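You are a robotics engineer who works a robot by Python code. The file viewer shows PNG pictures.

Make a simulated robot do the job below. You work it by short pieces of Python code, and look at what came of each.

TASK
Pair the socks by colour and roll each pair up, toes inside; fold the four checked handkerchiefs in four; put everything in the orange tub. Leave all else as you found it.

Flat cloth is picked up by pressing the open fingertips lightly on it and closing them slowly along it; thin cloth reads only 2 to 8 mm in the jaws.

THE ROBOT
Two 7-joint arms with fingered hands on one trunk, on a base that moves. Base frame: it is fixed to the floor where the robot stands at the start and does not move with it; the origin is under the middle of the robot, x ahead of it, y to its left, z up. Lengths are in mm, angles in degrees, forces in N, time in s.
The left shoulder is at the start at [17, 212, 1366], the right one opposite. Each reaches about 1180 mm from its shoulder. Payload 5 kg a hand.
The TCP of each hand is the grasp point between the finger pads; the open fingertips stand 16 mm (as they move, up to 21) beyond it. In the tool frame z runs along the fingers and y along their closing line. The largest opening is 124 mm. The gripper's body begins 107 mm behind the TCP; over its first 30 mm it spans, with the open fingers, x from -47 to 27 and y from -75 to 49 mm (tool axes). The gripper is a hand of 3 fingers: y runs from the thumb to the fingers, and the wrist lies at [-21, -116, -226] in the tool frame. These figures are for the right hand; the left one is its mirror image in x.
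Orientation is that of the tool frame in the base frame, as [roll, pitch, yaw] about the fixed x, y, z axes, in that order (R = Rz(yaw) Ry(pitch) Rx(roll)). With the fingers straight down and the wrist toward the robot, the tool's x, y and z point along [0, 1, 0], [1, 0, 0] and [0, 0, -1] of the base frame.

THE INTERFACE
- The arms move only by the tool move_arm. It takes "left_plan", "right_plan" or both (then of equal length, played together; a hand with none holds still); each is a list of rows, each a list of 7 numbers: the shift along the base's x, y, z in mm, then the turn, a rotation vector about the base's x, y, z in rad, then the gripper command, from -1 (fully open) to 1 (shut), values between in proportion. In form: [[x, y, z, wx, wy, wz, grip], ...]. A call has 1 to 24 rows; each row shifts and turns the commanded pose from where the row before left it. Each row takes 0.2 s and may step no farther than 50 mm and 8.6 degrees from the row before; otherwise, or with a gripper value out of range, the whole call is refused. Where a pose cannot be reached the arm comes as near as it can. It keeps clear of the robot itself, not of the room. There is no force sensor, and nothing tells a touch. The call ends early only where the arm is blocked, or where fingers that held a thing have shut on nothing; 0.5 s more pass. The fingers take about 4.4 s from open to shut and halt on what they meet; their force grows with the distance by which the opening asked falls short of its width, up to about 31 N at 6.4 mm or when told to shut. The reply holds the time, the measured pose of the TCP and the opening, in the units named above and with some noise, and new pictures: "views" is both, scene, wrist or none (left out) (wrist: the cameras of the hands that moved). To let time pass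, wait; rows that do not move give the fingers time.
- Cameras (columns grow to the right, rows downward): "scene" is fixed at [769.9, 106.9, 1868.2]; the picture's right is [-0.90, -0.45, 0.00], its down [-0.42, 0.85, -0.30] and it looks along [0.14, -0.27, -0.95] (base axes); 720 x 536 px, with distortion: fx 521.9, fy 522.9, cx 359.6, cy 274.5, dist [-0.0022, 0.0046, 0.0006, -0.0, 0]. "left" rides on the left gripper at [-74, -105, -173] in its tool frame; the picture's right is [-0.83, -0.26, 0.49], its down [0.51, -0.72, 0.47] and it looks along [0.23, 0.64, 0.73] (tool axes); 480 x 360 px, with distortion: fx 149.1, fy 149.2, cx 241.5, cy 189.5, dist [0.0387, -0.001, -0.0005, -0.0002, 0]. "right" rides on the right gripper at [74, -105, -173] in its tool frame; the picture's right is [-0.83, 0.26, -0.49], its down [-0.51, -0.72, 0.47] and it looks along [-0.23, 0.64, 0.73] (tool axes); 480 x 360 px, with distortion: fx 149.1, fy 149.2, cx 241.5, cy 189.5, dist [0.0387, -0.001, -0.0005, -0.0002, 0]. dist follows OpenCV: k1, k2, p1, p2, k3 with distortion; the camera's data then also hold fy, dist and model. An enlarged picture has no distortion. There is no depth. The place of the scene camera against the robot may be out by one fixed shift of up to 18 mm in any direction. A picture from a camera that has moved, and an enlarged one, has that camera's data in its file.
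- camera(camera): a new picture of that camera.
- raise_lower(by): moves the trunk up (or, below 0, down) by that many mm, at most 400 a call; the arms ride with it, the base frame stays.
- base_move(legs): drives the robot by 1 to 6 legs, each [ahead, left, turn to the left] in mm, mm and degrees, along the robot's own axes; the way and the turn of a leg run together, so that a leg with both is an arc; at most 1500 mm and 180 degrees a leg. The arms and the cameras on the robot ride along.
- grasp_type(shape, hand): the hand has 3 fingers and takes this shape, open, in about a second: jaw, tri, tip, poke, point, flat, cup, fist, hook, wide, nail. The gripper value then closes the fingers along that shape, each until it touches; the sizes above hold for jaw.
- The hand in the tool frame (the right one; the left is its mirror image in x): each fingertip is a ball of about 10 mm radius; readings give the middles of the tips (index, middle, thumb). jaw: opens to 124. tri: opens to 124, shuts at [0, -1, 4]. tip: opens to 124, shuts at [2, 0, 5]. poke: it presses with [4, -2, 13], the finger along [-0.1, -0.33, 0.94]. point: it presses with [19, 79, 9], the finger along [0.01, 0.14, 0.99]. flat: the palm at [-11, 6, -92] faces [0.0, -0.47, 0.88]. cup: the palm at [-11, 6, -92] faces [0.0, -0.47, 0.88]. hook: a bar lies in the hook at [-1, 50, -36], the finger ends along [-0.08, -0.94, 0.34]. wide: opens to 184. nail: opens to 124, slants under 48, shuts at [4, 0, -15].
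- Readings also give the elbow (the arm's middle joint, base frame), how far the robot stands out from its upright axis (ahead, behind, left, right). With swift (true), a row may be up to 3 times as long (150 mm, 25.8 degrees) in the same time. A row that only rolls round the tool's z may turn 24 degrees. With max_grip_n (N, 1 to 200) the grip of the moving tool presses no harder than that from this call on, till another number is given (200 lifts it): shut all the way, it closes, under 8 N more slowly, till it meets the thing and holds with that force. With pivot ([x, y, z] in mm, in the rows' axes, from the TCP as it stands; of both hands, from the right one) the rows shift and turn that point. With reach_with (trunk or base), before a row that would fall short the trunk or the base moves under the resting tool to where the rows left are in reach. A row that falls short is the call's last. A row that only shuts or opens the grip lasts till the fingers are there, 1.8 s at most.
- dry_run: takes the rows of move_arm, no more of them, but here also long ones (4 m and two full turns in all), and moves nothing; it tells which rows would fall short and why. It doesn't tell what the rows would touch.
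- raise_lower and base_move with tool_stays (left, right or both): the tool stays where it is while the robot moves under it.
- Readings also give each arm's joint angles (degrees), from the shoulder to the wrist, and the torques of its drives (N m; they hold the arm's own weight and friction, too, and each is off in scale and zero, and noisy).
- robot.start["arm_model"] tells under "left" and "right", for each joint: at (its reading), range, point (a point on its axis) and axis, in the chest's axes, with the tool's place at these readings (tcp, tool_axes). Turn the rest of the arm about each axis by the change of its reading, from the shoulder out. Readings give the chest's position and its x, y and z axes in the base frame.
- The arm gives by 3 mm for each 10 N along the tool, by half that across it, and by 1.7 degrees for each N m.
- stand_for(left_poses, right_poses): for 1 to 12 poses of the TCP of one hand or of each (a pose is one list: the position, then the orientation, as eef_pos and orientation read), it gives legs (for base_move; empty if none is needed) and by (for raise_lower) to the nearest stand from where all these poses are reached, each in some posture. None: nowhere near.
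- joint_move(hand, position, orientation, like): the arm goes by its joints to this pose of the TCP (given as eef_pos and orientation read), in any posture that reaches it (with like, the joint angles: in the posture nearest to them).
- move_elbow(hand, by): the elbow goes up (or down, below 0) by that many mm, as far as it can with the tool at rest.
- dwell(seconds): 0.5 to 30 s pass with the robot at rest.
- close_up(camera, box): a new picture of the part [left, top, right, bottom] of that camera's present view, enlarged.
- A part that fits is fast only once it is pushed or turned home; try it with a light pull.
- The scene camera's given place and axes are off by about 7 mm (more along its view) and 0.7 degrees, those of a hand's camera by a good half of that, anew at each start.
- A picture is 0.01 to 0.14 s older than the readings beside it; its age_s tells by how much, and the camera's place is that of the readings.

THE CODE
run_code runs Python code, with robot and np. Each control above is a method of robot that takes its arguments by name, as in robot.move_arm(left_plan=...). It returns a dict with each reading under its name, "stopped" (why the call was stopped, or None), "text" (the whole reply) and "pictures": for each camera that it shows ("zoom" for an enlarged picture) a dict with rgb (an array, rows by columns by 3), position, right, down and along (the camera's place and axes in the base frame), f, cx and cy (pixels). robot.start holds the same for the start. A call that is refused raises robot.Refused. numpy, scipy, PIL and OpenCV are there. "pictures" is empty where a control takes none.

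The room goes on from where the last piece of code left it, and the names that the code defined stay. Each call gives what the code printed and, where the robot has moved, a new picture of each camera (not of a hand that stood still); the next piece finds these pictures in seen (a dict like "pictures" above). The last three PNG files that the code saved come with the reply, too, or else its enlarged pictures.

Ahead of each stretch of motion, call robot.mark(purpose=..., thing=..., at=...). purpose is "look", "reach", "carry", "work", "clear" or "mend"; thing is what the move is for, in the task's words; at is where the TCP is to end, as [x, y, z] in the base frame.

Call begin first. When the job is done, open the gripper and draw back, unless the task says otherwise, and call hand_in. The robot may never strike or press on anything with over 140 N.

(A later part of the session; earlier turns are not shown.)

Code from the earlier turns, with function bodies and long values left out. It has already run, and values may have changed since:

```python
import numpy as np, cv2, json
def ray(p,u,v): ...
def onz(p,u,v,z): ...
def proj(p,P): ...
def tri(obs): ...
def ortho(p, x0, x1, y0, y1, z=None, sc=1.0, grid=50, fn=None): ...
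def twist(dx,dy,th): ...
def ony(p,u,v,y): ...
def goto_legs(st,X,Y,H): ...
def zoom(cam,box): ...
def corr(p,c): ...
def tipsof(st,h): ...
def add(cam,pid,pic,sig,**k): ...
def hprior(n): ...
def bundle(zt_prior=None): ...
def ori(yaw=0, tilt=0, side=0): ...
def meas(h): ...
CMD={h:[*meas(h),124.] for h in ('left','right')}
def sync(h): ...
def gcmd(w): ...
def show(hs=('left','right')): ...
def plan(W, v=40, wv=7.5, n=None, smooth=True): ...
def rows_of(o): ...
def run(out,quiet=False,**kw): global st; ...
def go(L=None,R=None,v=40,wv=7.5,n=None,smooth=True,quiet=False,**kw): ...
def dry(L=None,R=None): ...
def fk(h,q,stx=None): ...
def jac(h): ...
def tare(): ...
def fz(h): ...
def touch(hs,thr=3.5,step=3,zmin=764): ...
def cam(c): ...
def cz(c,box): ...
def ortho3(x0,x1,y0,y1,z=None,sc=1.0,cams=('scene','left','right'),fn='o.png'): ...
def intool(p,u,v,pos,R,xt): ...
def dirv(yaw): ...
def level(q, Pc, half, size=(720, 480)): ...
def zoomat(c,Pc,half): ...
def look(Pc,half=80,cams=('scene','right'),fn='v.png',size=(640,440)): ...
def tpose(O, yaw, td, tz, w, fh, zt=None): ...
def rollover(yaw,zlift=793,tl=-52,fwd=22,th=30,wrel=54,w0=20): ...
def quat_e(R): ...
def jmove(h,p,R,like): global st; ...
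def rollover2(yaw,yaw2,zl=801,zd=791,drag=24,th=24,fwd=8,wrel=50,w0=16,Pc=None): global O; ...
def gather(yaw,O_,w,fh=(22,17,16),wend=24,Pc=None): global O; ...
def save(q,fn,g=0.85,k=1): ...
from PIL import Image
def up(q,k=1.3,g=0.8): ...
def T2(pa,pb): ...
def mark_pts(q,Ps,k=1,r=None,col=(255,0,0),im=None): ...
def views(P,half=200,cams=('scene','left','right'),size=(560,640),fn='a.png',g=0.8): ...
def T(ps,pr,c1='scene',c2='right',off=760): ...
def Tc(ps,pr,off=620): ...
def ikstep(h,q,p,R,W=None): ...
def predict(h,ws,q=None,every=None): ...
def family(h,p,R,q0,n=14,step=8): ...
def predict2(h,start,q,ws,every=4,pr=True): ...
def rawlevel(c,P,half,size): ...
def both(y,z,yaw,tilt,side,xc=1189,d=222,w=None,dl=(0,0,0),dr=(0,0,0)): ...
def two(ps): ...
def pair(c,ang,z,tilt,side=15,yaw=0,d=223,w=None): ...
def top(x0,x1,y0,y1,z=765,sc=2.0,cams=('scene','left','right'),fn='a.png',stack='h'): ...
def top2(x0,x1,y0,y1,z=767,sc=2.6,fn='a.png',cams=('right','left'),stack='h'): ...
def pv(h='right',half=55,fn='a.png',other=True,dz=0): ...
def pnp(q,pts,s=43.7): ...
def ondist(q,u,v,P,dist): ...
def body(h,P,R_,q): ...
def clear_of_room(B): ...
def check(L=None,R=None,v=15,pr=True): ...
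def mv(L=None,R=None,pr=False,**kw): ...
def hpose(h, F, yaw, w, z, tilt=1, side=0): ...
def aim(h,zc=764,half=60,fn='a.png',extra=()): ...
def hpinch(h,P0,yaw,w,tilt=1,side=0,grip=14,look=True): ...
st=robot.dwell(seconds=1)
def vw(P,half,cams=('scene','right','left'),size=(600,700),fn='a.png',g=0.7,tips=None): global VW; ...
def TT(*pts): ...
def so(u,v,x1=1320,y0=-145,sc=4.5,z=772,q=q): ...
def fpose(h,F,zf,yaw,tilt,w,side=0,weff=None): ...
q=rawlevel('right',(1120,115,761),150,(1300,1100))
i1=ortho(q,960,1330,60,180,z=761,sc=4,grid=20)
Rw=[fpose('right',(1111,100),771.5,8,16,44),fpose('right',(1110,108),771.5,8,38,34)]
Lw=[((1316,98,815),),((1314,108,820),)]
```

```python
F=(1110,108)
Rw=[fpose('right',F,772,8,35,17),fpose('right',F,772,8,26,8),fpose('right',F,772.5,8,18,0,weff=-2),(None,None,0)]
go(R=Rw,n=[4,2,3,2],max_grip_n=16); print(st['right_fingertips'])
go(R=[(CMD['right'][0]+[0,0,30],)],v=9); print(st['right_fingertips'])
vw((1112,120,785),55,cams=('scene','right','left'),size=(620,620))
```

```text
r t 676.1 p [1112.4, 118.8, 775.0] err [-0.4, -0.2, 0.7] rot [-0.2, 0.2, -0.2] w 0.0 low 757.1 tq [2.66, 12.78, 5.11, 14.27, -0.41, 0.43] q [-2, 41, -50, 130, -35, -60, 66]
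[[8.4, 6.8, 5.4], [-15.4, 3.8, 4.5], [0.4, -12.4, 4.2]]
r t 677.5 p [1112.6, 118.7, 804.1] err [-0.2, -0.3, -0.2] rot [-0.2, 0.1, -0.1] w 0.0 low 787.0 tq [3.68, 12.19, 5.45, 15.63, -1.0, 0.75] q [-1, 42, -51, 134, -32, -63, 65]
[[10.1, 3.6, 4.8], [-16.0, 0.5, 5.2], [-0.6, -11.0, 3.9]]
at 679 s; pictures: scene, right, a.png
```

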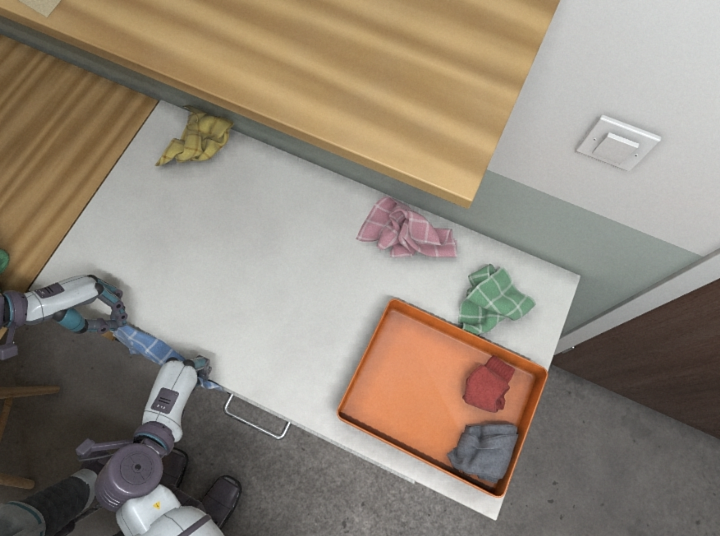

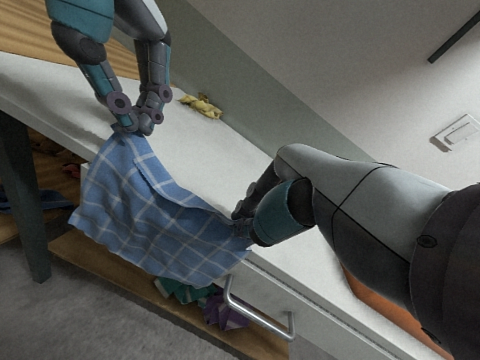

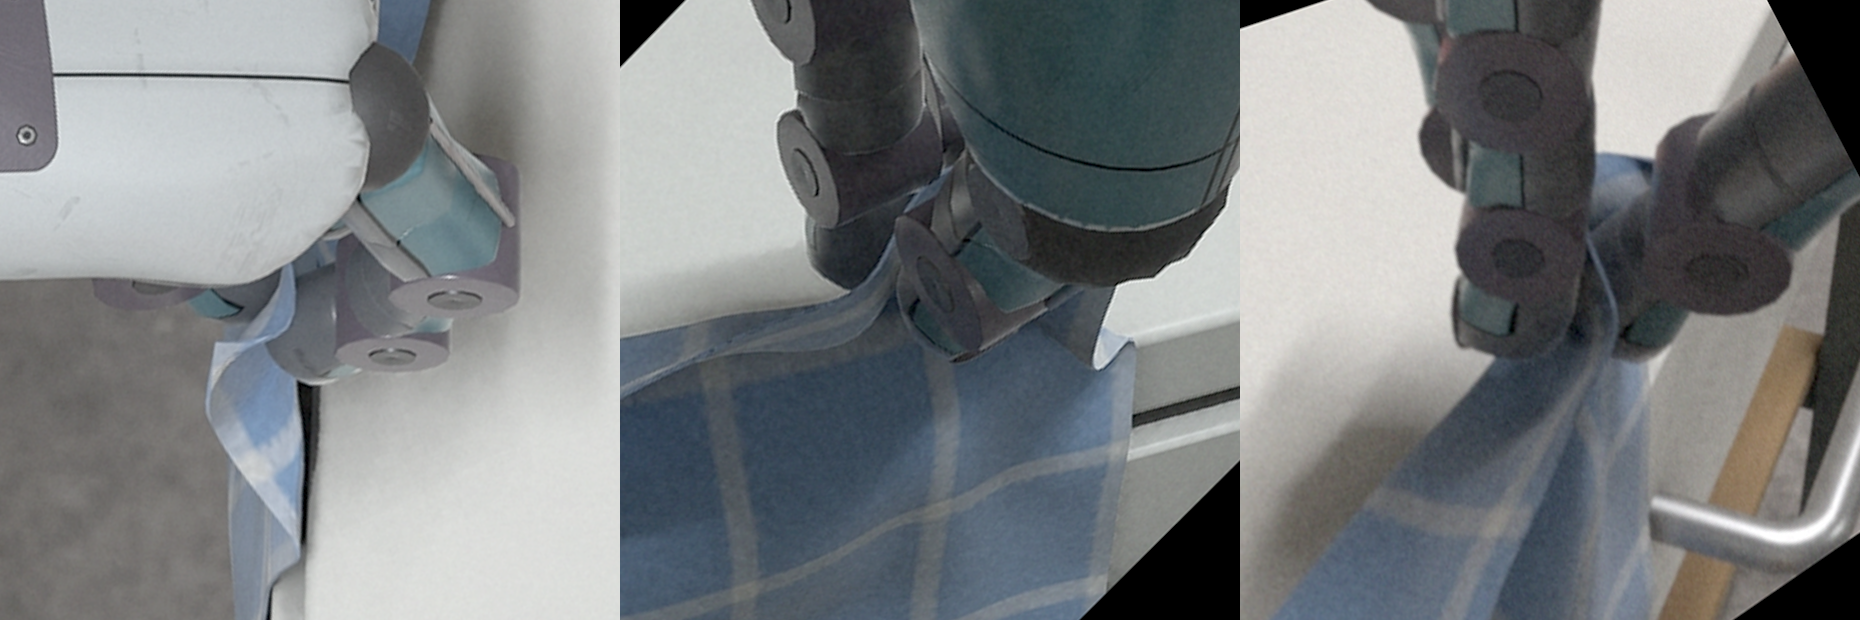

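```python
robot.mark(purpose='work',thing='blue handkerchief, draw it flat onto the table',at=[1105,-130,805])
W=two([pair((1213,85),0,830,8,18,5,d=218),pair((1213,20),0,825,0,18,4,d=222)])
mv(**W,v=16)
vw((1213,70,770),170,cams=('scene','right','left'),size=(620,620))
```

```text
l t 682.1 p [1321.2, 19.4, 827.6] err [0.2, -1.4, 1.6] rot [-0.1, 0.2, 0.3] w 7.6 low 809.2 tq [21.69, 14.82, 14.28, 9.21, -1.51, 0.79] q [44, 60, -77, 128, 12, -51, 86]
r t 682.1 p [1102.6, 20.1, 825.9] err [-0.2, 0.1, -0.1] rot [-0.0, 0.1, 0.1] w 0.0 low 806.0 tq [15.79, 16.02, 11.1, 13.25, -0.32, 1.37] q [18, 48, -45, 127, 16, -60, 64]
at 684 s; pictures: scene, right, left, a.png
```

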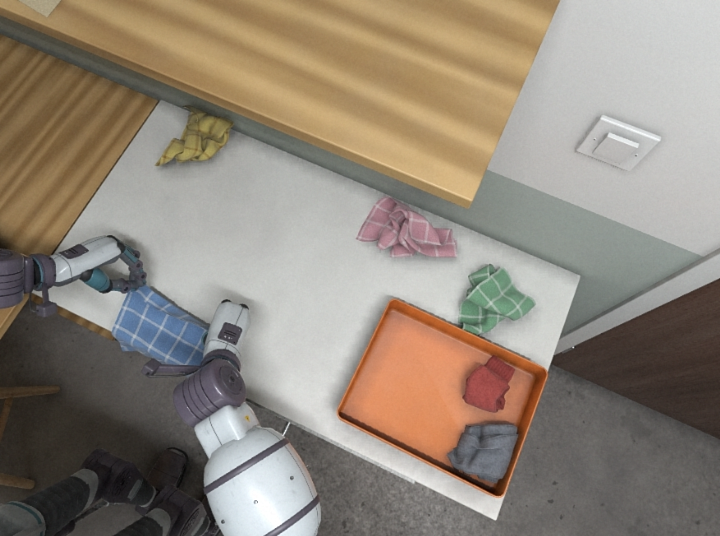

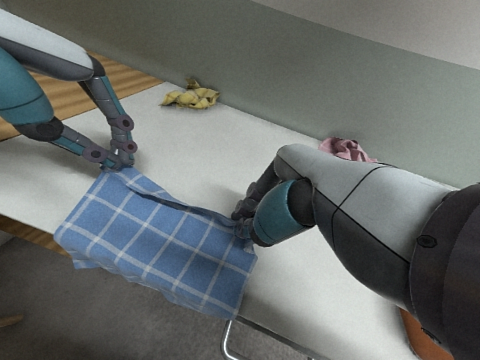

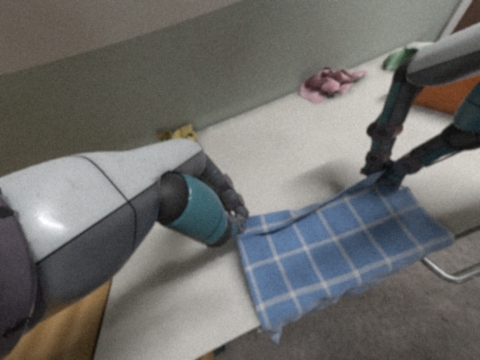

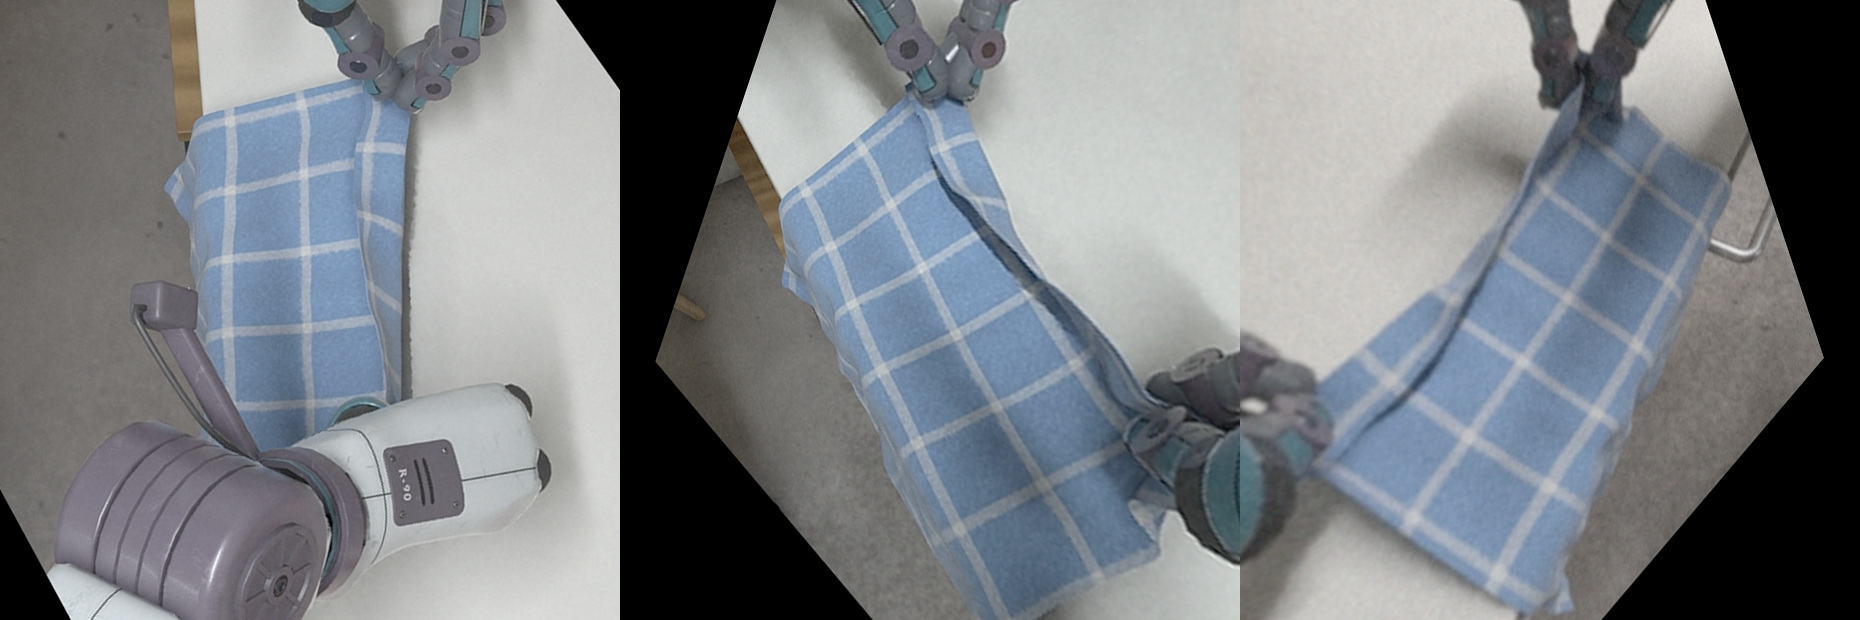

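```python
W=two([pair((1220,-40),0,808,-8,15,2,d=222),pair((1228,-85),0,792,-18,10,0,d=222)])
mv(**W,v=16)
top2(1060,1400,-130,170,sc=2.0,z=763,cams=('scene','right','left'))
```

```text
l t 690.5 p [1336.3, -85.5, 794.5] err [0.3, -1.3, 1.5] rot [-0.1, 0.2, 0.4] w 2.2 low 775.7 tq [30.23, 10.52, 16.69, 6.49, -0.83, 0.73] q [59, 49, -79, 107, 44, -62, 68]
r t 690.5 p [1117.8, -84.2, 792.5] err [0.0, 0.8, -0.5] rot [-0.1, -0.2, 0.2] w 0.0 low 774.4 tq [27.39, 10.43, 13.48, 12.57, -0.13, 0.92] q [37, 35, -50, 106, 33, -78, 55]
at 693 s; pictures: scene, right, left
```

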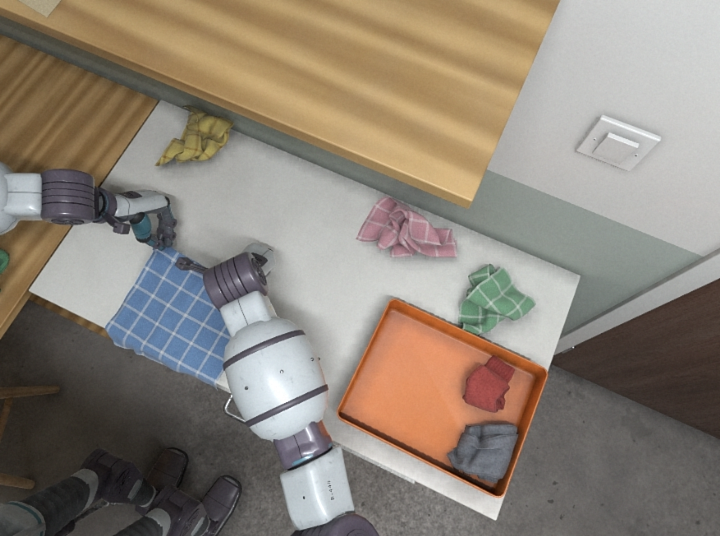

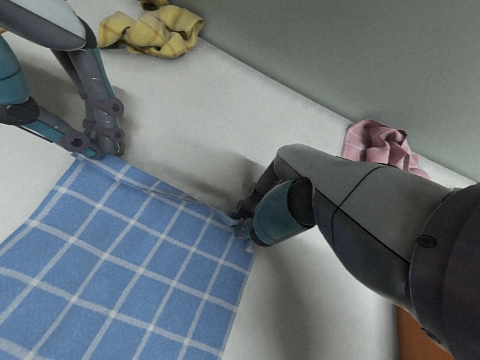

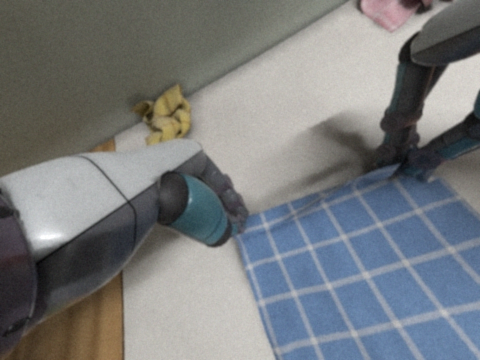

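```python
top2(1060,1400,-130,170,sc=2.6,z=763,cams=('scene',),fn='a.png'); pv('left',50,'b.png')
```

```text
at 694 s; pictures: a.png, b.png
```

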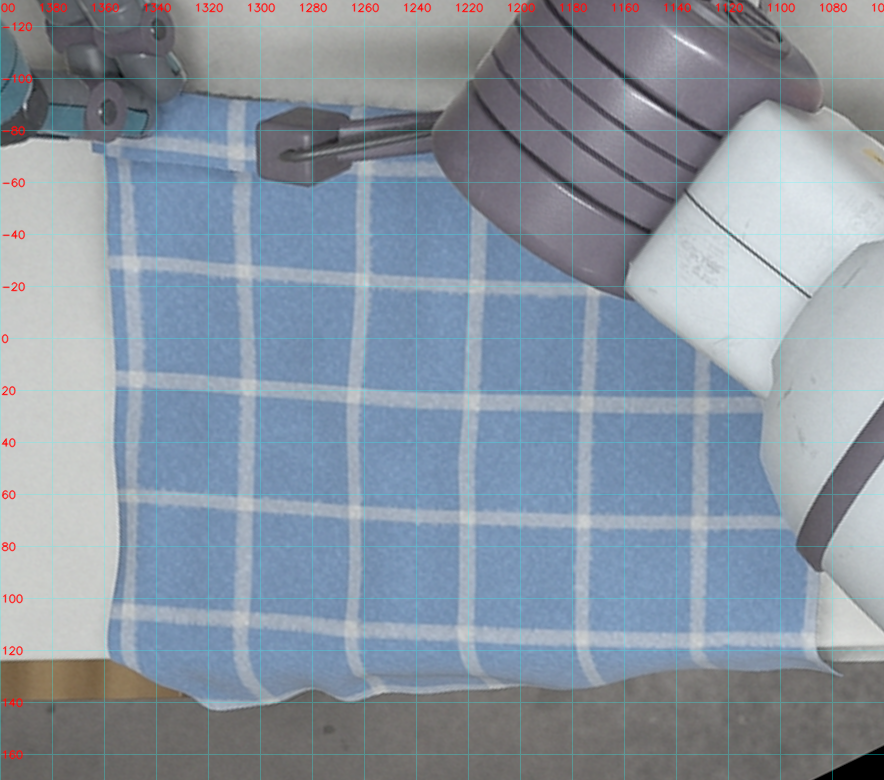

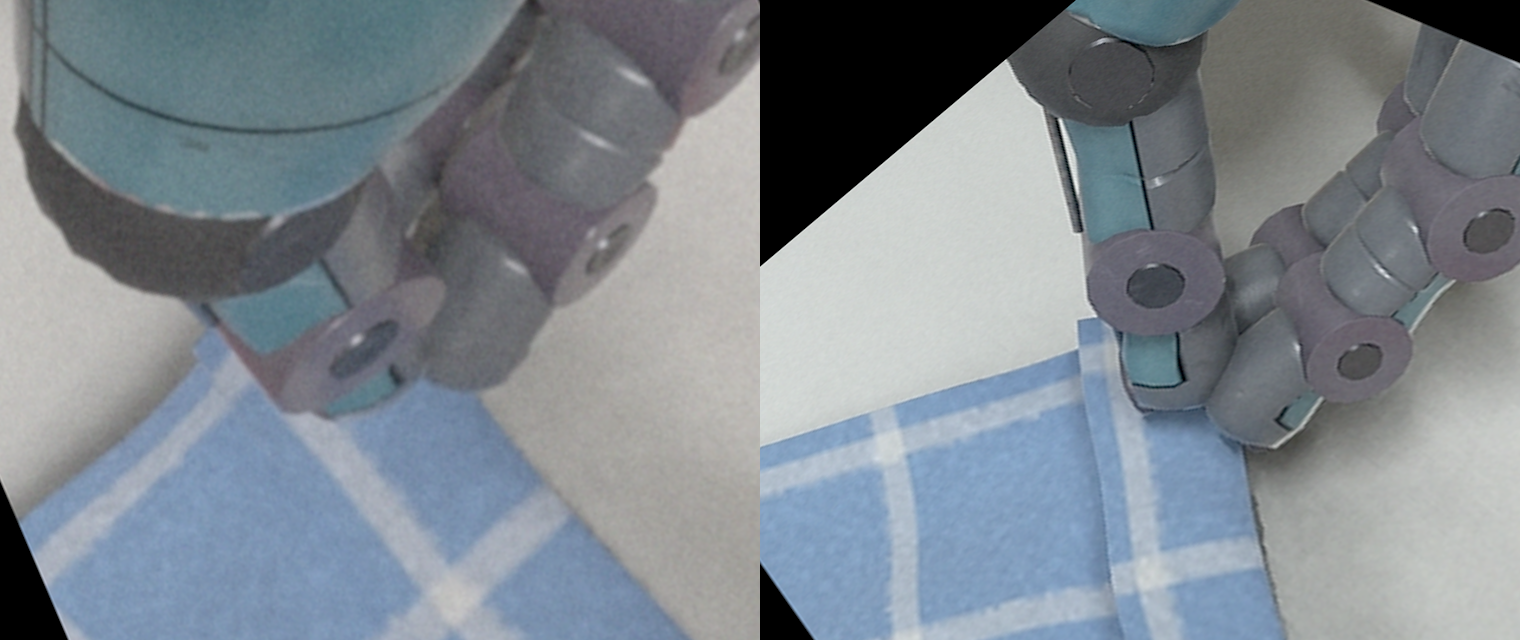

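```python
print(CMD)
r=robot.camera(camera='scene')
from PIL import Image
Image.fromarray(r['pictures']['scene']['rgb']).save('s.png')
print(r['text'])
```

```text
{'left': [array([1336. ,  -84.2,  793. ]), Rotation.from_matrix(array([[ 9.84807753e-01,  6.93889390e-18, -1.73648178e-01],
                            [ 5.36602379e-02, -9.51056516e-01,  3.04322332e-01],
                            [-1.65149231e-01, -3.09016994e-01, -9.36607831e-01]])), 0.0], 'right': [array([1117.8,  -85. ,  793. ]), Rotation.from_matrix(array([[ 9.84807753e-01, -6.93889390e-18,  1.73648178e-01],
                            [-5.36602379e-02, -9.51056516e-01,  3.04322332e-01],
                            [ 1.65149231e-01, -3.09016994e-01, -9.36607831e-01]])), 0.0]}
taken
at 694 s; pictures: s.png
```

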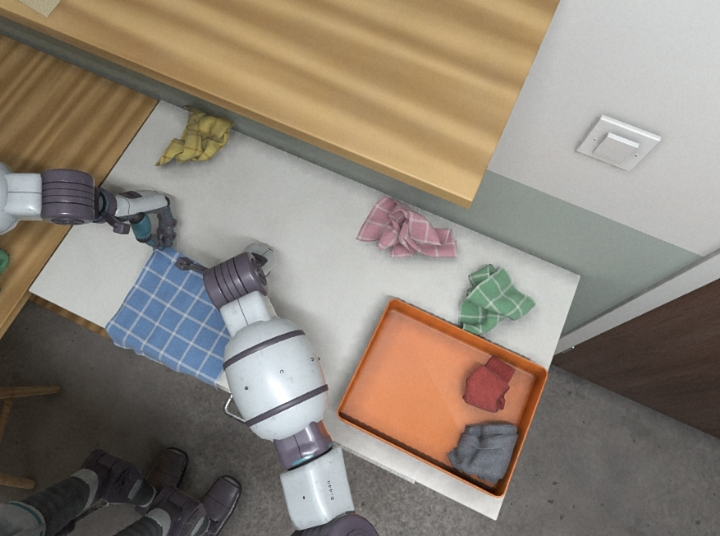

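```python
top2(1060,1400,-140,180,z=763,sc=1.8,cams=('scene','right','left'))
vw((1340,-85,775),70,fn='b.png')
vw((1110,-85,775),70,fn='c.png')
```

```text
at 694 s; pictures: a.png, b.png, c.png
```

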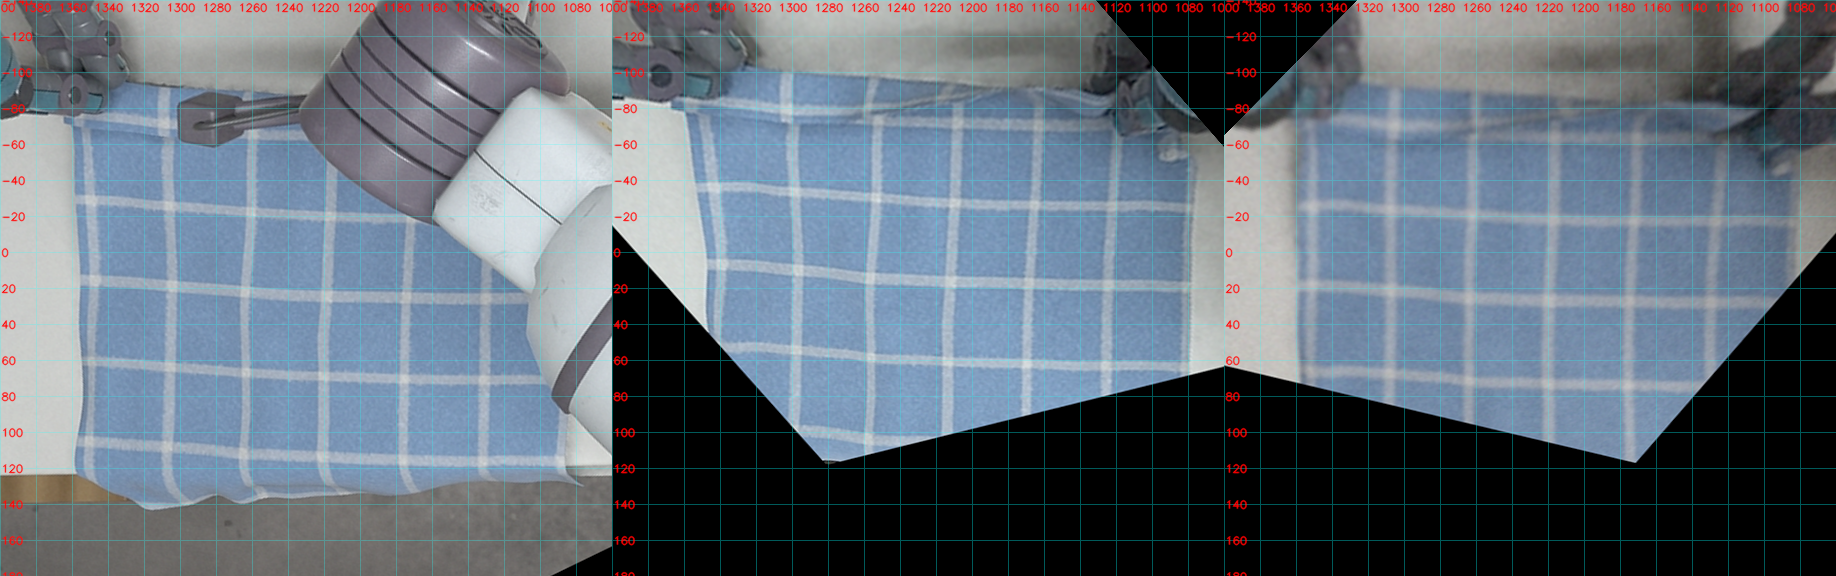

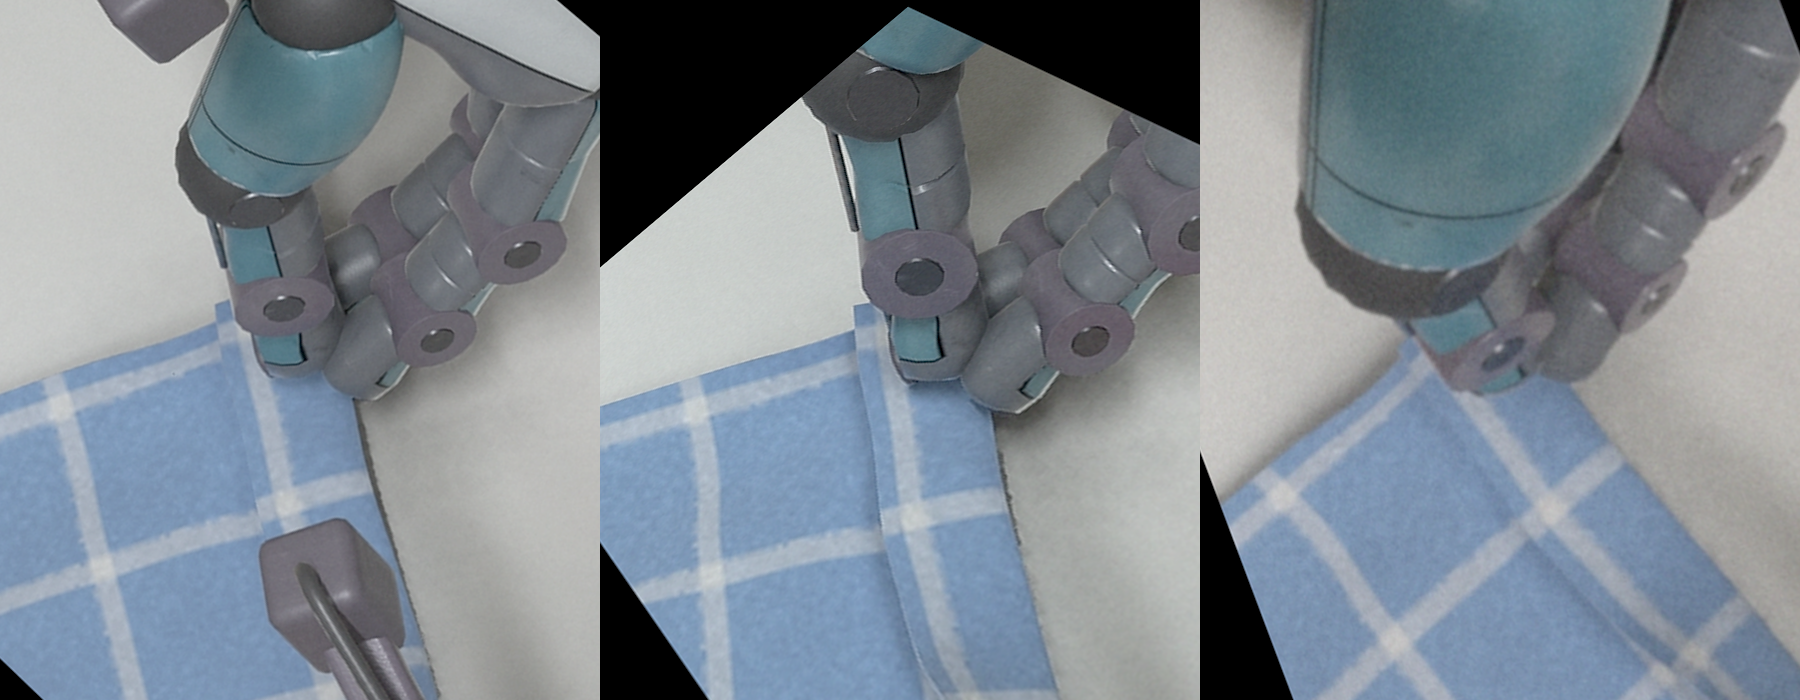

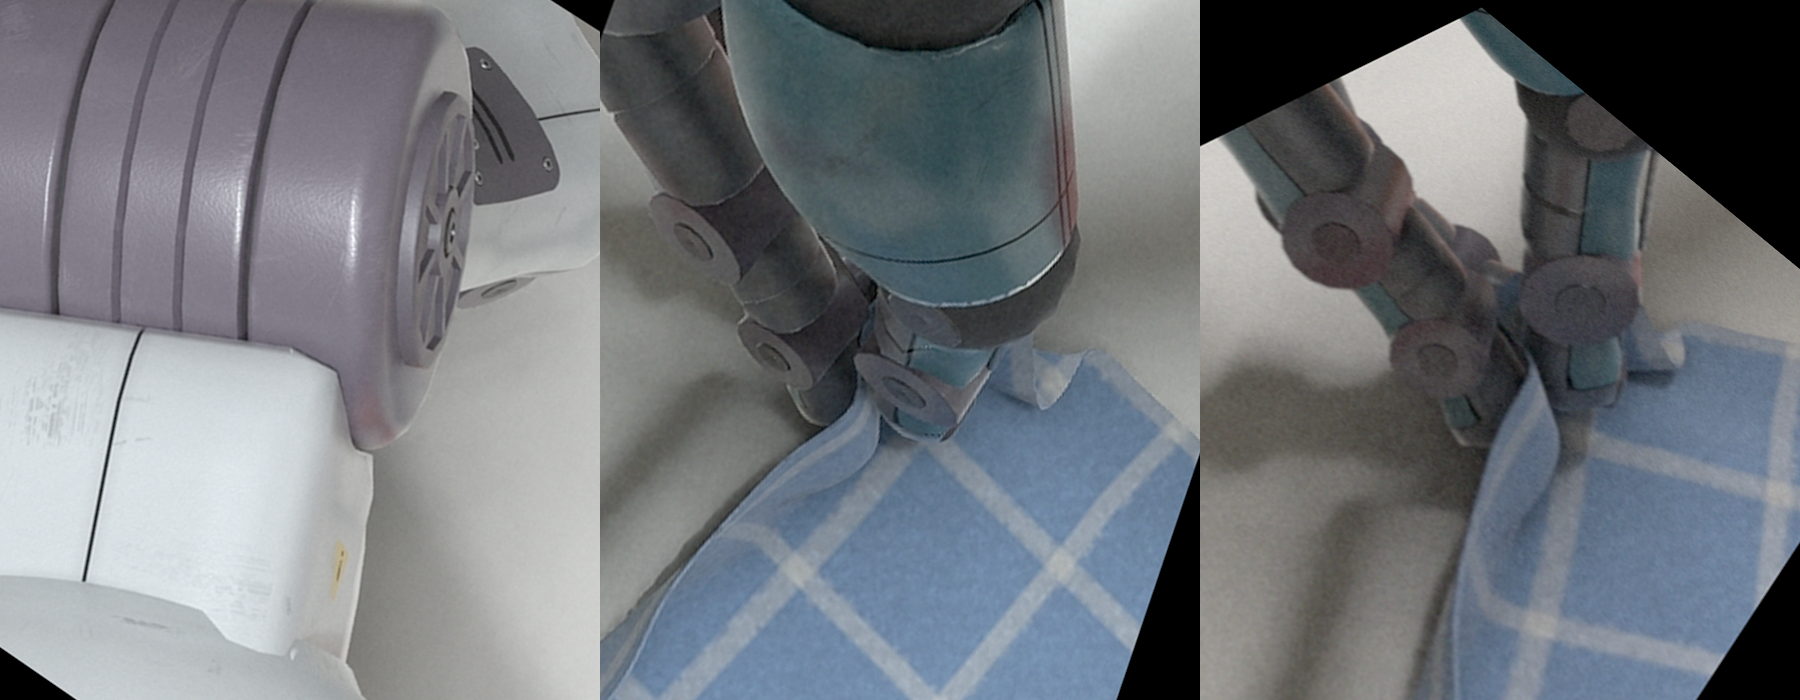

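```python
q1=level(zoomat('scene',np.array([1320,125,755.]),110),np.array([1320,125,755.]),70,(900,800))
q2=level(zoomat('scene',np.array([1110,125,755.]),110),np.array([1110,125,755.]),70,(900,800))
Image.fromarray(np.hstack([up(q1,1,.7),up(q2,1,.7)])).save('a.png')
print(st['left_opening'] if 'left_opening' in st else [k for k in st.keys()])
```

```text
['stopped', 'text', 't', 'left_eef_pos', 'left_orientation', 'left_grip_width', 'left_shape', 'left_fingertips', 'left_joint angles', 'left_joint torques', 'left_elbow', 'right_eef_pos', 'right_orientation', 'right_grip_width', 'right_shape', 'right_fingertips', 'right_joint angles', 'right_joint torques', 'right_elbow', "left joints allow a turn about the tool's z of", "right joints allow a turn about the tool's z of", 'trunk travel left (down, up)', 'robot x, y, heading', 'stands out', 'chest position', 'chest axes', 'pictures']
at 694 s; pictures: a.png
```

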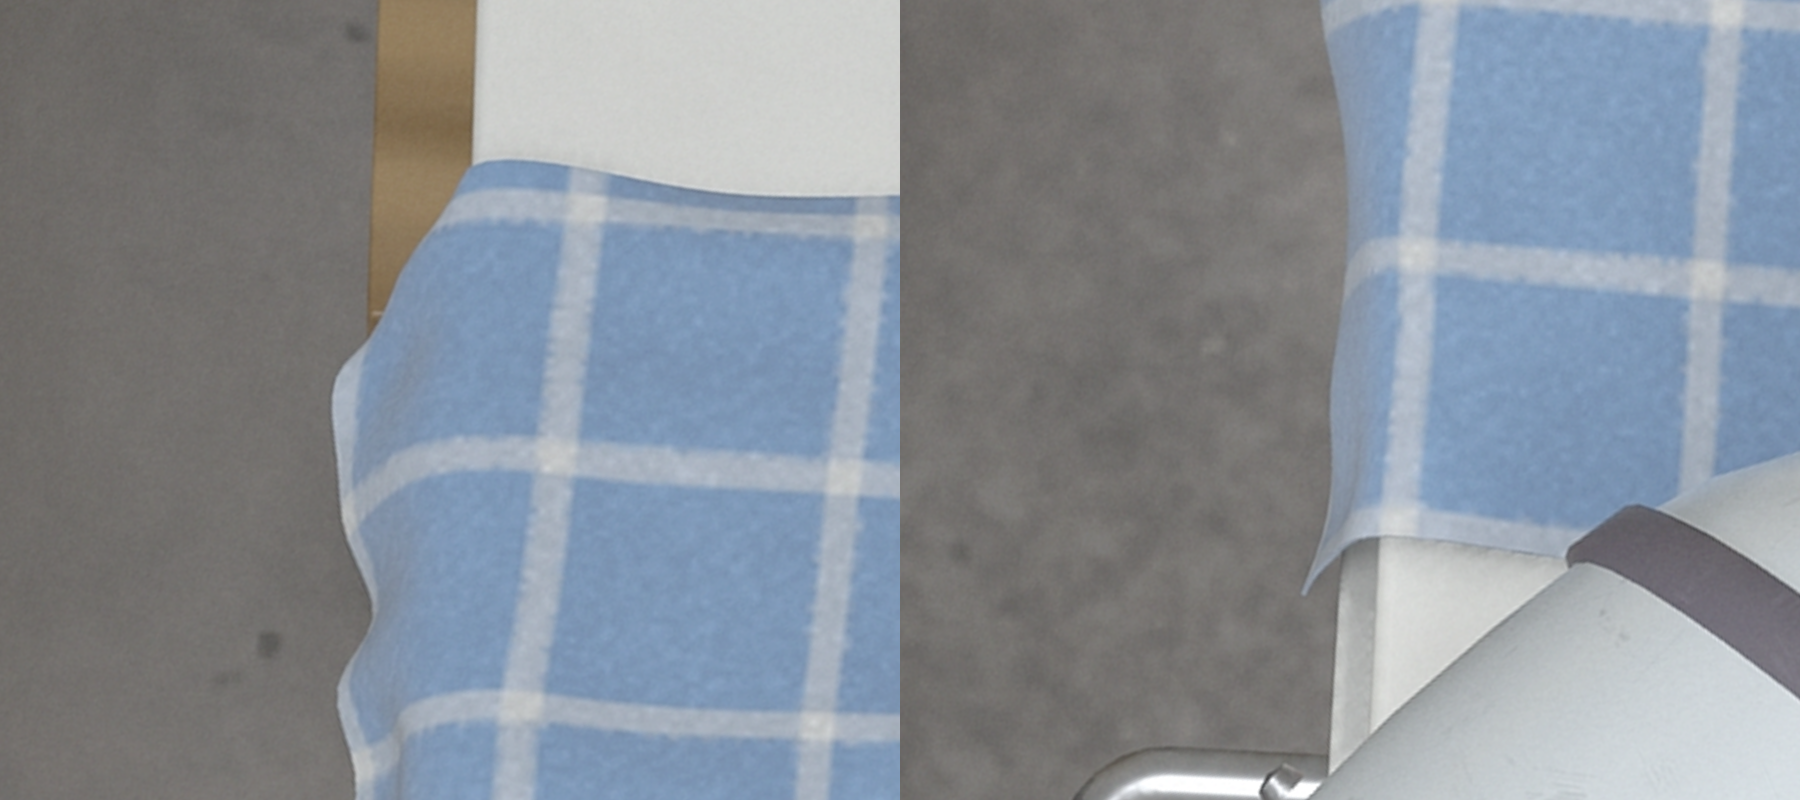

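```python
robot.mark(purpose='work',thing='blue handkerchief',at=[1118,-100,790])
mv(L=[((1336,-88,792),None,0)],R=[((1117,-100,790),None,0)],v=10,quiet=True)
robot.mark(purpose='clear',thing='blue handkerchief',at=[1117,-118,850])
mv(L=[((1336,-98,800),ori(0,-12,10),26),((1336,-108,850),ori(0,0,10),36)],R=[((1117,-112,797),ori(0,-12,-10),26),((1117,-120,850),ori(0,0,-10),36)],n=[5,4])
top2(1060,1400,-160,180,z=763,sc=1.8,cams=('scene','right','left'))
```

```text
l t 698.2 p [1334.6, -110.4, 851.3] err [-1.4, -2.4, 1.3] rot [0.2, 0.2, 0.2] w 36.4 low 833.8 tq [29.55, 11.22, 17.63, 7.71, -1.07, 0.67] q [57, 53, -77, 116, 24, -60, 78]
r t 698.2 p [1117.1, -120.4, 849.4] err [0.1, -0.4, -0.6] rot [0.1, -0.1, -0.1] w 35.1 low 831.3 tq [25.49, 10.43, 13.27, 12.05, -0.44, 1.12] q [35, 37, -48, 114, 18, -72, 59]
at 698 s; pictures: scene, right, left, a.png
```

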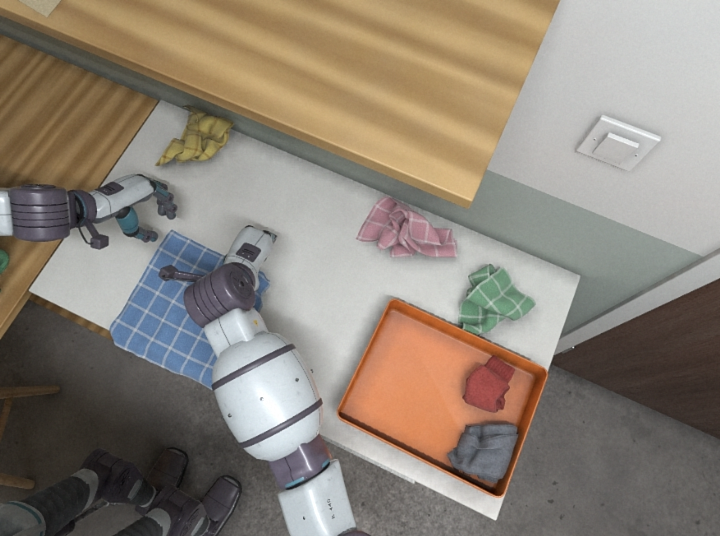

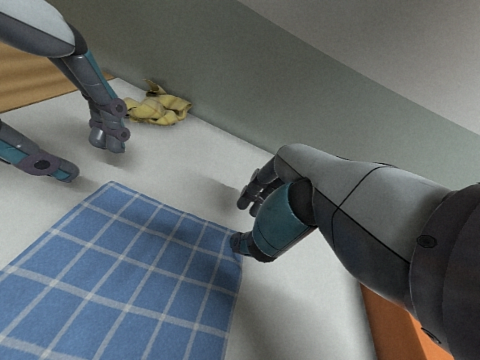

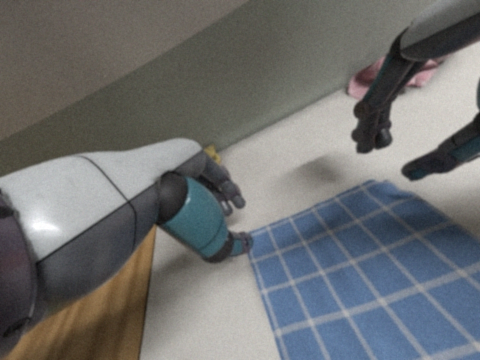

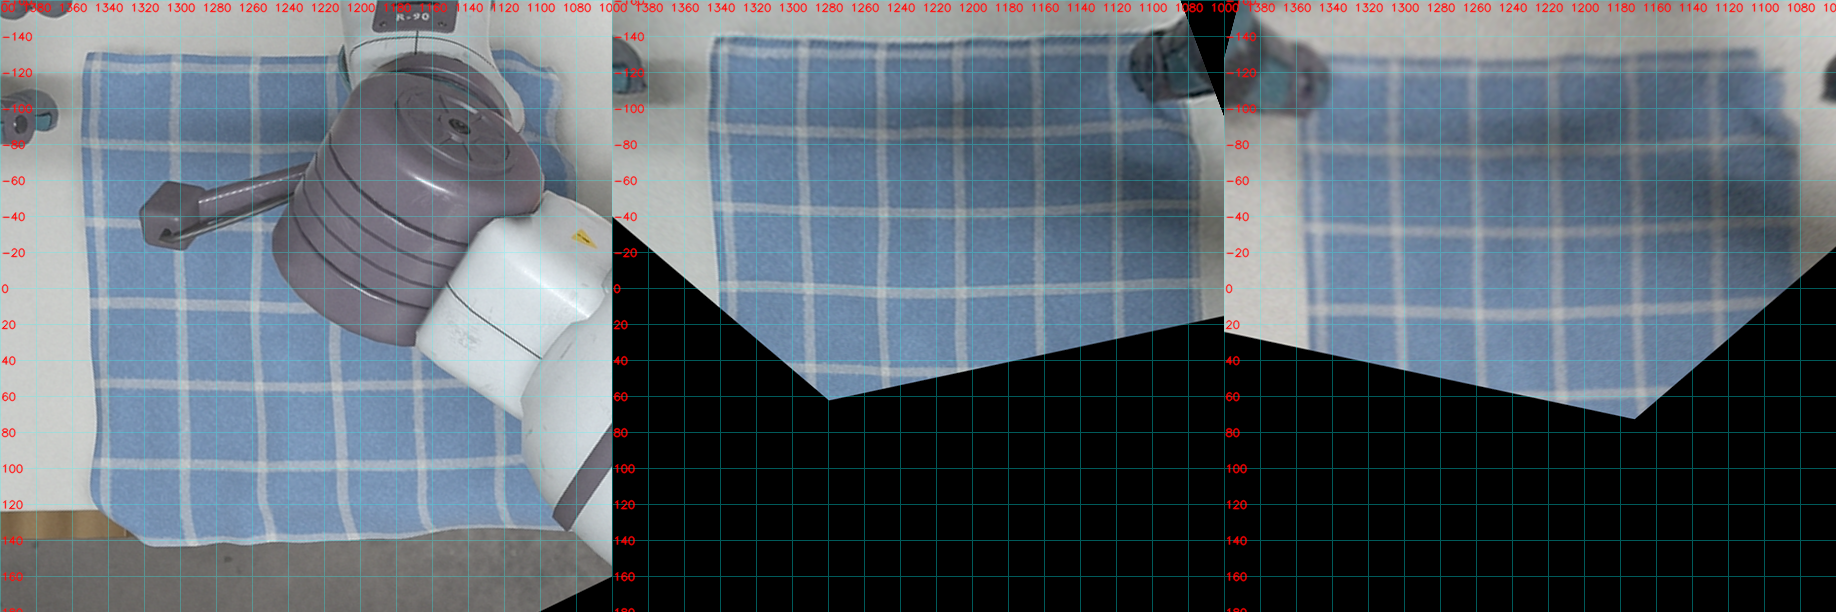

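```python
q1=level(zoomat('scene',np.array([1335,125,758.]),70),np.array([1335,125,758.]),40,(900,800))
q2=level(zoomat('scene',np.array([1100,-110,763.]),70),np.array([1100,-110,763.]),45,(900,800))
Image.fromarray(np.hstack([up(q1,1,.7),up(q2,1,.7)])).save('a.png')
vw((1100,-110,765),50,fn='b.png')
```

```text
at 698 s; pictures: a.png, b.png
```

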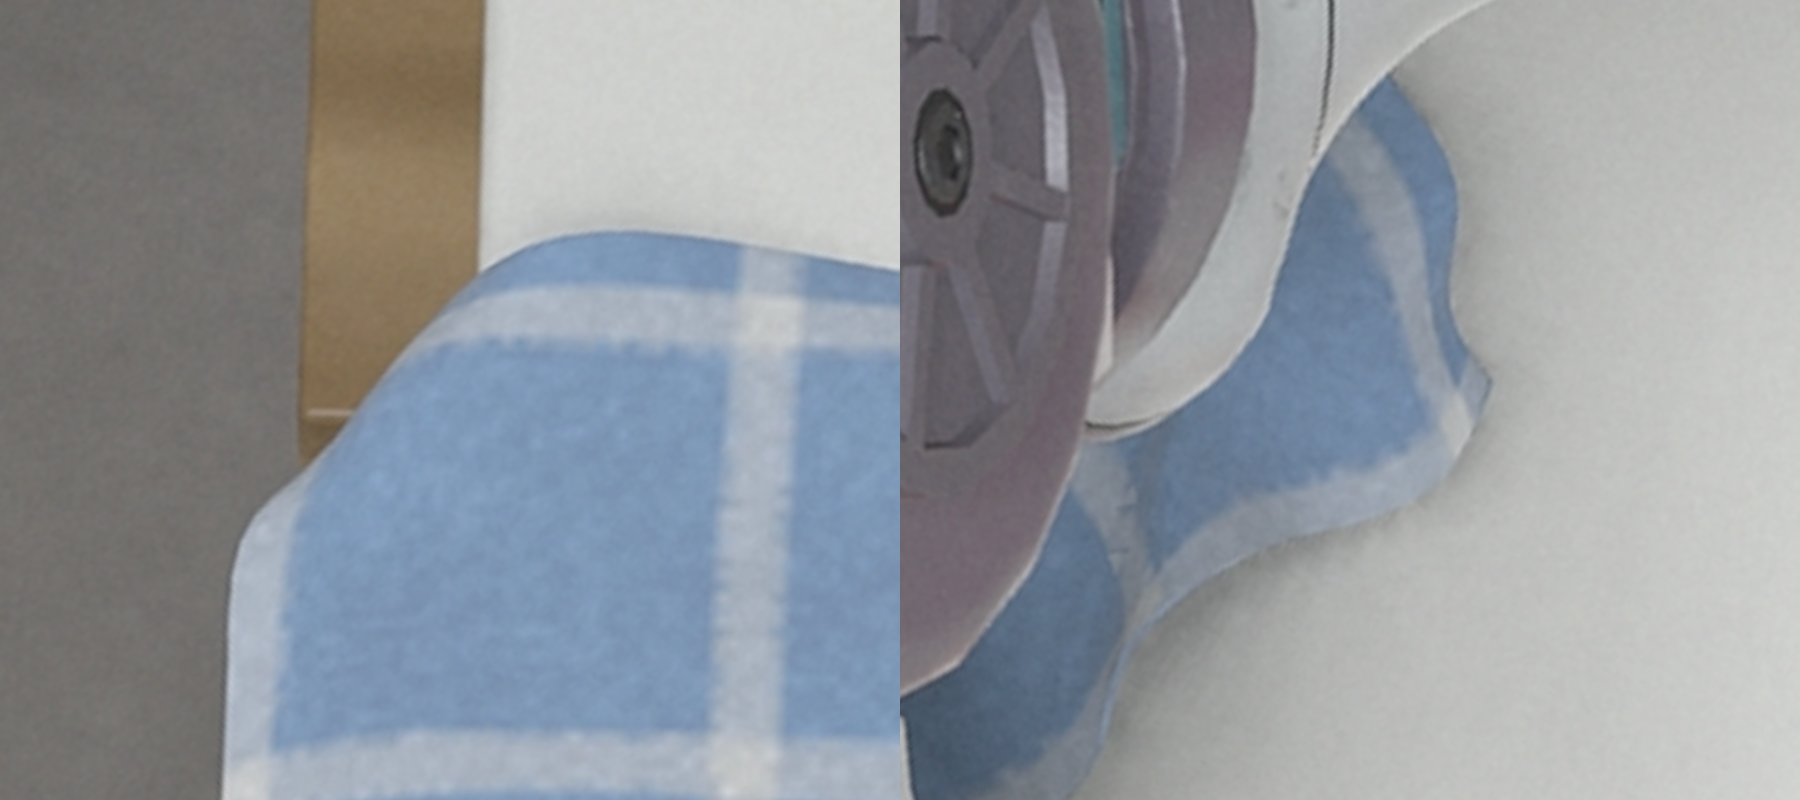

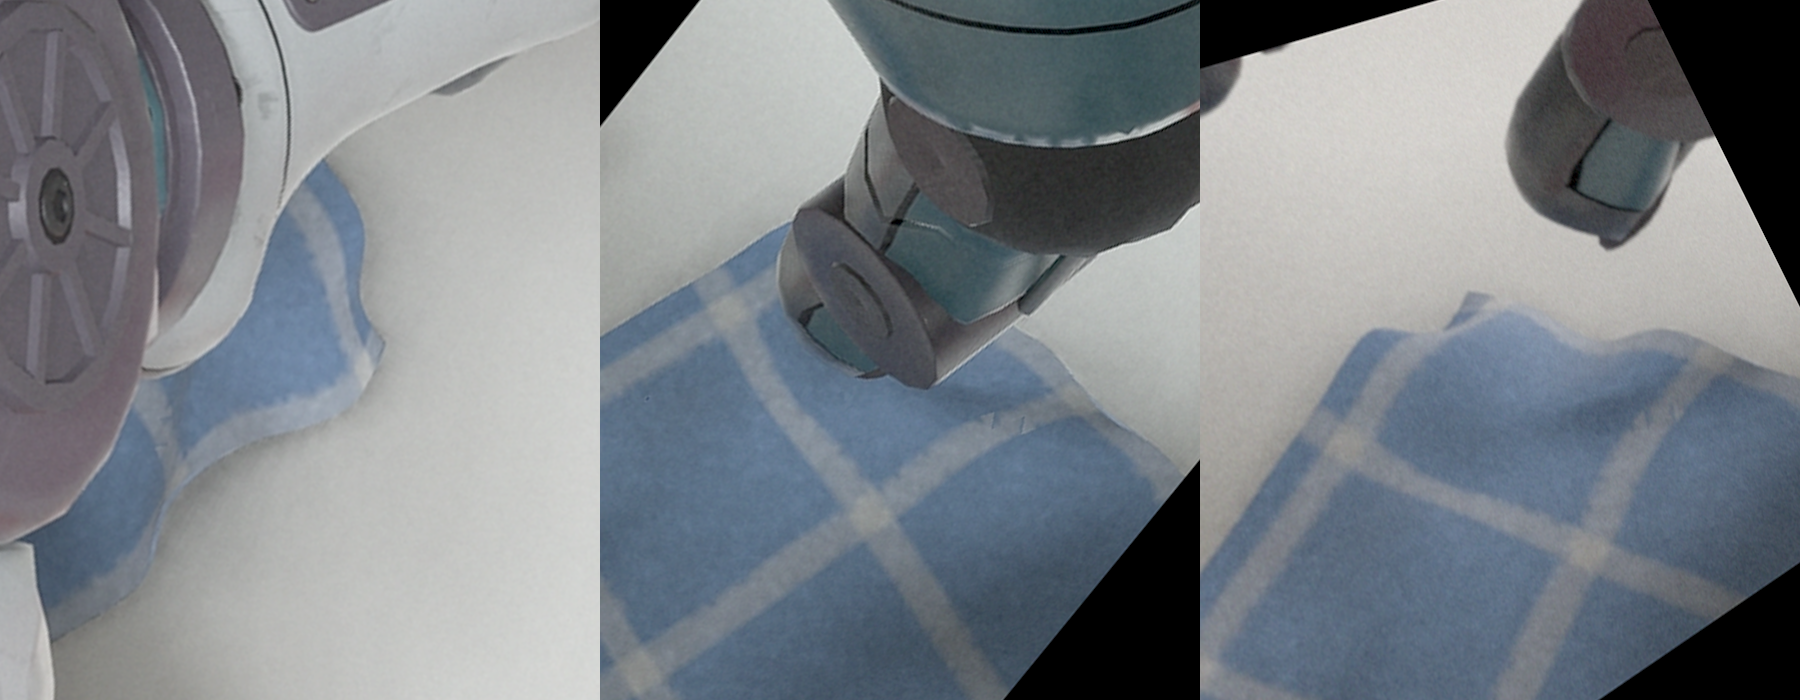

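```python
FL=(1322,120); FR=(1096,110)
def edgepath(h,F,yaw,side,t0=44):
    return [fpose(h,(F[0],F[1]-25),830,yaw,t0-12,36,side),fpose(h,F,795,yaw,t0,36,side),fpose(h,F,772,yaw,t0,36,side),fpose(h,F,772,yaw,t0,17,side),fpose(h,F,772,yaw,t0-10,8,side),fpose(h,F,772,yaw,18,0,side,weff=-2)]
for yaw,side in [(0,0),(0,8),(8,0),(-8,0),(0,15)]:
    print(yaw,side)
    check(L=edgepath('left',FL,-yaw,side),R=edgepath('right',FR,yaw,-side))
```

```text
0 0
l OK  end [29, 52, -88, 131, -35, -80, 95] margin [88, 71, 53, 9, 92, 29, 62] j6 -86.0 -59.0 step 6.2 err 0.0001 room 72
r OK  end [3, 43, -57, 130, -38, -70, 76] margin [63, 60, 85, 11, 83, 43, 69] j6 -72.0 -65.0 step 6.7 err 0.0 room 68
arms apart 19 tcp dist 216..219 end 216
0 8
l OK  end [27, 56, -85, 131, -37, -70, 102] margin [85, 74, 57, 9, 88, 38, 54] j6 -77.0 -59.0 step 6.6 err 0.0001 room 71
r OK  end [-1, 45, -52, 130, -35, -59, 80] margin [57, 60, 93, 11, 79, 43, 61] j6 -72.0 -53.0 step 7.7 err 0.0 room 67
arms apart 69 tcp dist 217..219 end 217
8 0
l OK  end [29, 56, -88, 131, -36, -71, 93] margin [87, 75, 55, 9, 88, 39, 59] j6 -76.0 -59.0 step 6.7 err 0.0001 room 72
r OK  end [2, 46, -55, 130, -34, -61, 72] margin [60, 60, 90, 10, 80, 43, 66] j6 -72.0 -54.0 step 7.7 err 0.0 room 68
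arms apart 65 tcp dist 219..224 end 219
-8 0
l OK  end [29, 49, -89, 130, -34, -89, 98] margin [90, 67, 51, 10, 95, 19, 63] j6 -96.0 -59.0 step 5.8 err 0.0001 room 72
r OK  end [4, 39, -59, 129, -40, -78, 80] margin [66, 60, 81, 11, 85, 37, 71] j6 -78.0 -72.0 step 6.1 err 0.0 room 68
arms apart -36 tcp dist 209..219 end 213
0 15
l OK  end [24, 59, -83, 130, -40, -60, 109] margin [82, 76, 61, 10, 83, 46, 46] j6 -69.0 -59.0 step 7.0 err 0.0001 room 69
r OK  end [-6, 46, -46, 129, -34, -49, 83] margin [51, 60, 99, 11, 72, 43, 51] j6 -72.0 -40.0 step 9.5 err 0.0 room 65
arms apart 83 tcp dist 219..219 end 219
at 698 s; pictures: none, as the robot has not moved
```

```python
robot.mark(purpose='reach',thing='blue handkerchief',at=[1096,135,775])
pl=edgepath('left',FL,0,10); pr_=edgepath('right',FR,0,-10)
mv(L=pl[:2],R=pr_[:2],v=45)
print(st['left_fingertips'],st['right_fingertips'])
top2(1040,1400,40,180,z=763,sc=3.5,cams=('scene','right','left'),stack='v')
vw((1322,130,765),55,fn='b.png')
vw((1096,125,765),55,fn='c.png')
```

```text
l t 701.1 p [1317.2, 143.9, 780.5] err [-0.2, -1.5, 1.3] rot [0.2, 0.1, -0.0] w 36.4 low 748.3 tq [8.32, 16.44, 5.56, 12.9, -2.32, -0.58] q [19, 54, -89, 121, -76, -75, 118]
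r t 701.1 p [1099.7, 134.4, 778.7] err [0.3, -0.0, -0.5] rot [-0.1, 0.2, 0.0] w 35.3 low 746.8 tq [-0.88, 13.15, 4.22, 15.71, -1.17, -0.34] q [-10, 43, -53, 120, -84, -53, 111]
[[-7.3, 26.9, 4.3], [15.2, 28.1, 4.8], [0.1, -28.5, 3.4]] [[10.2, 28.2, 4.8], [-16.0, 27.5, 5.3], [0.3, -28.8, 2.7]]
at 701 s; pictures: scene, right, left, a.png, b.png, c.png
```

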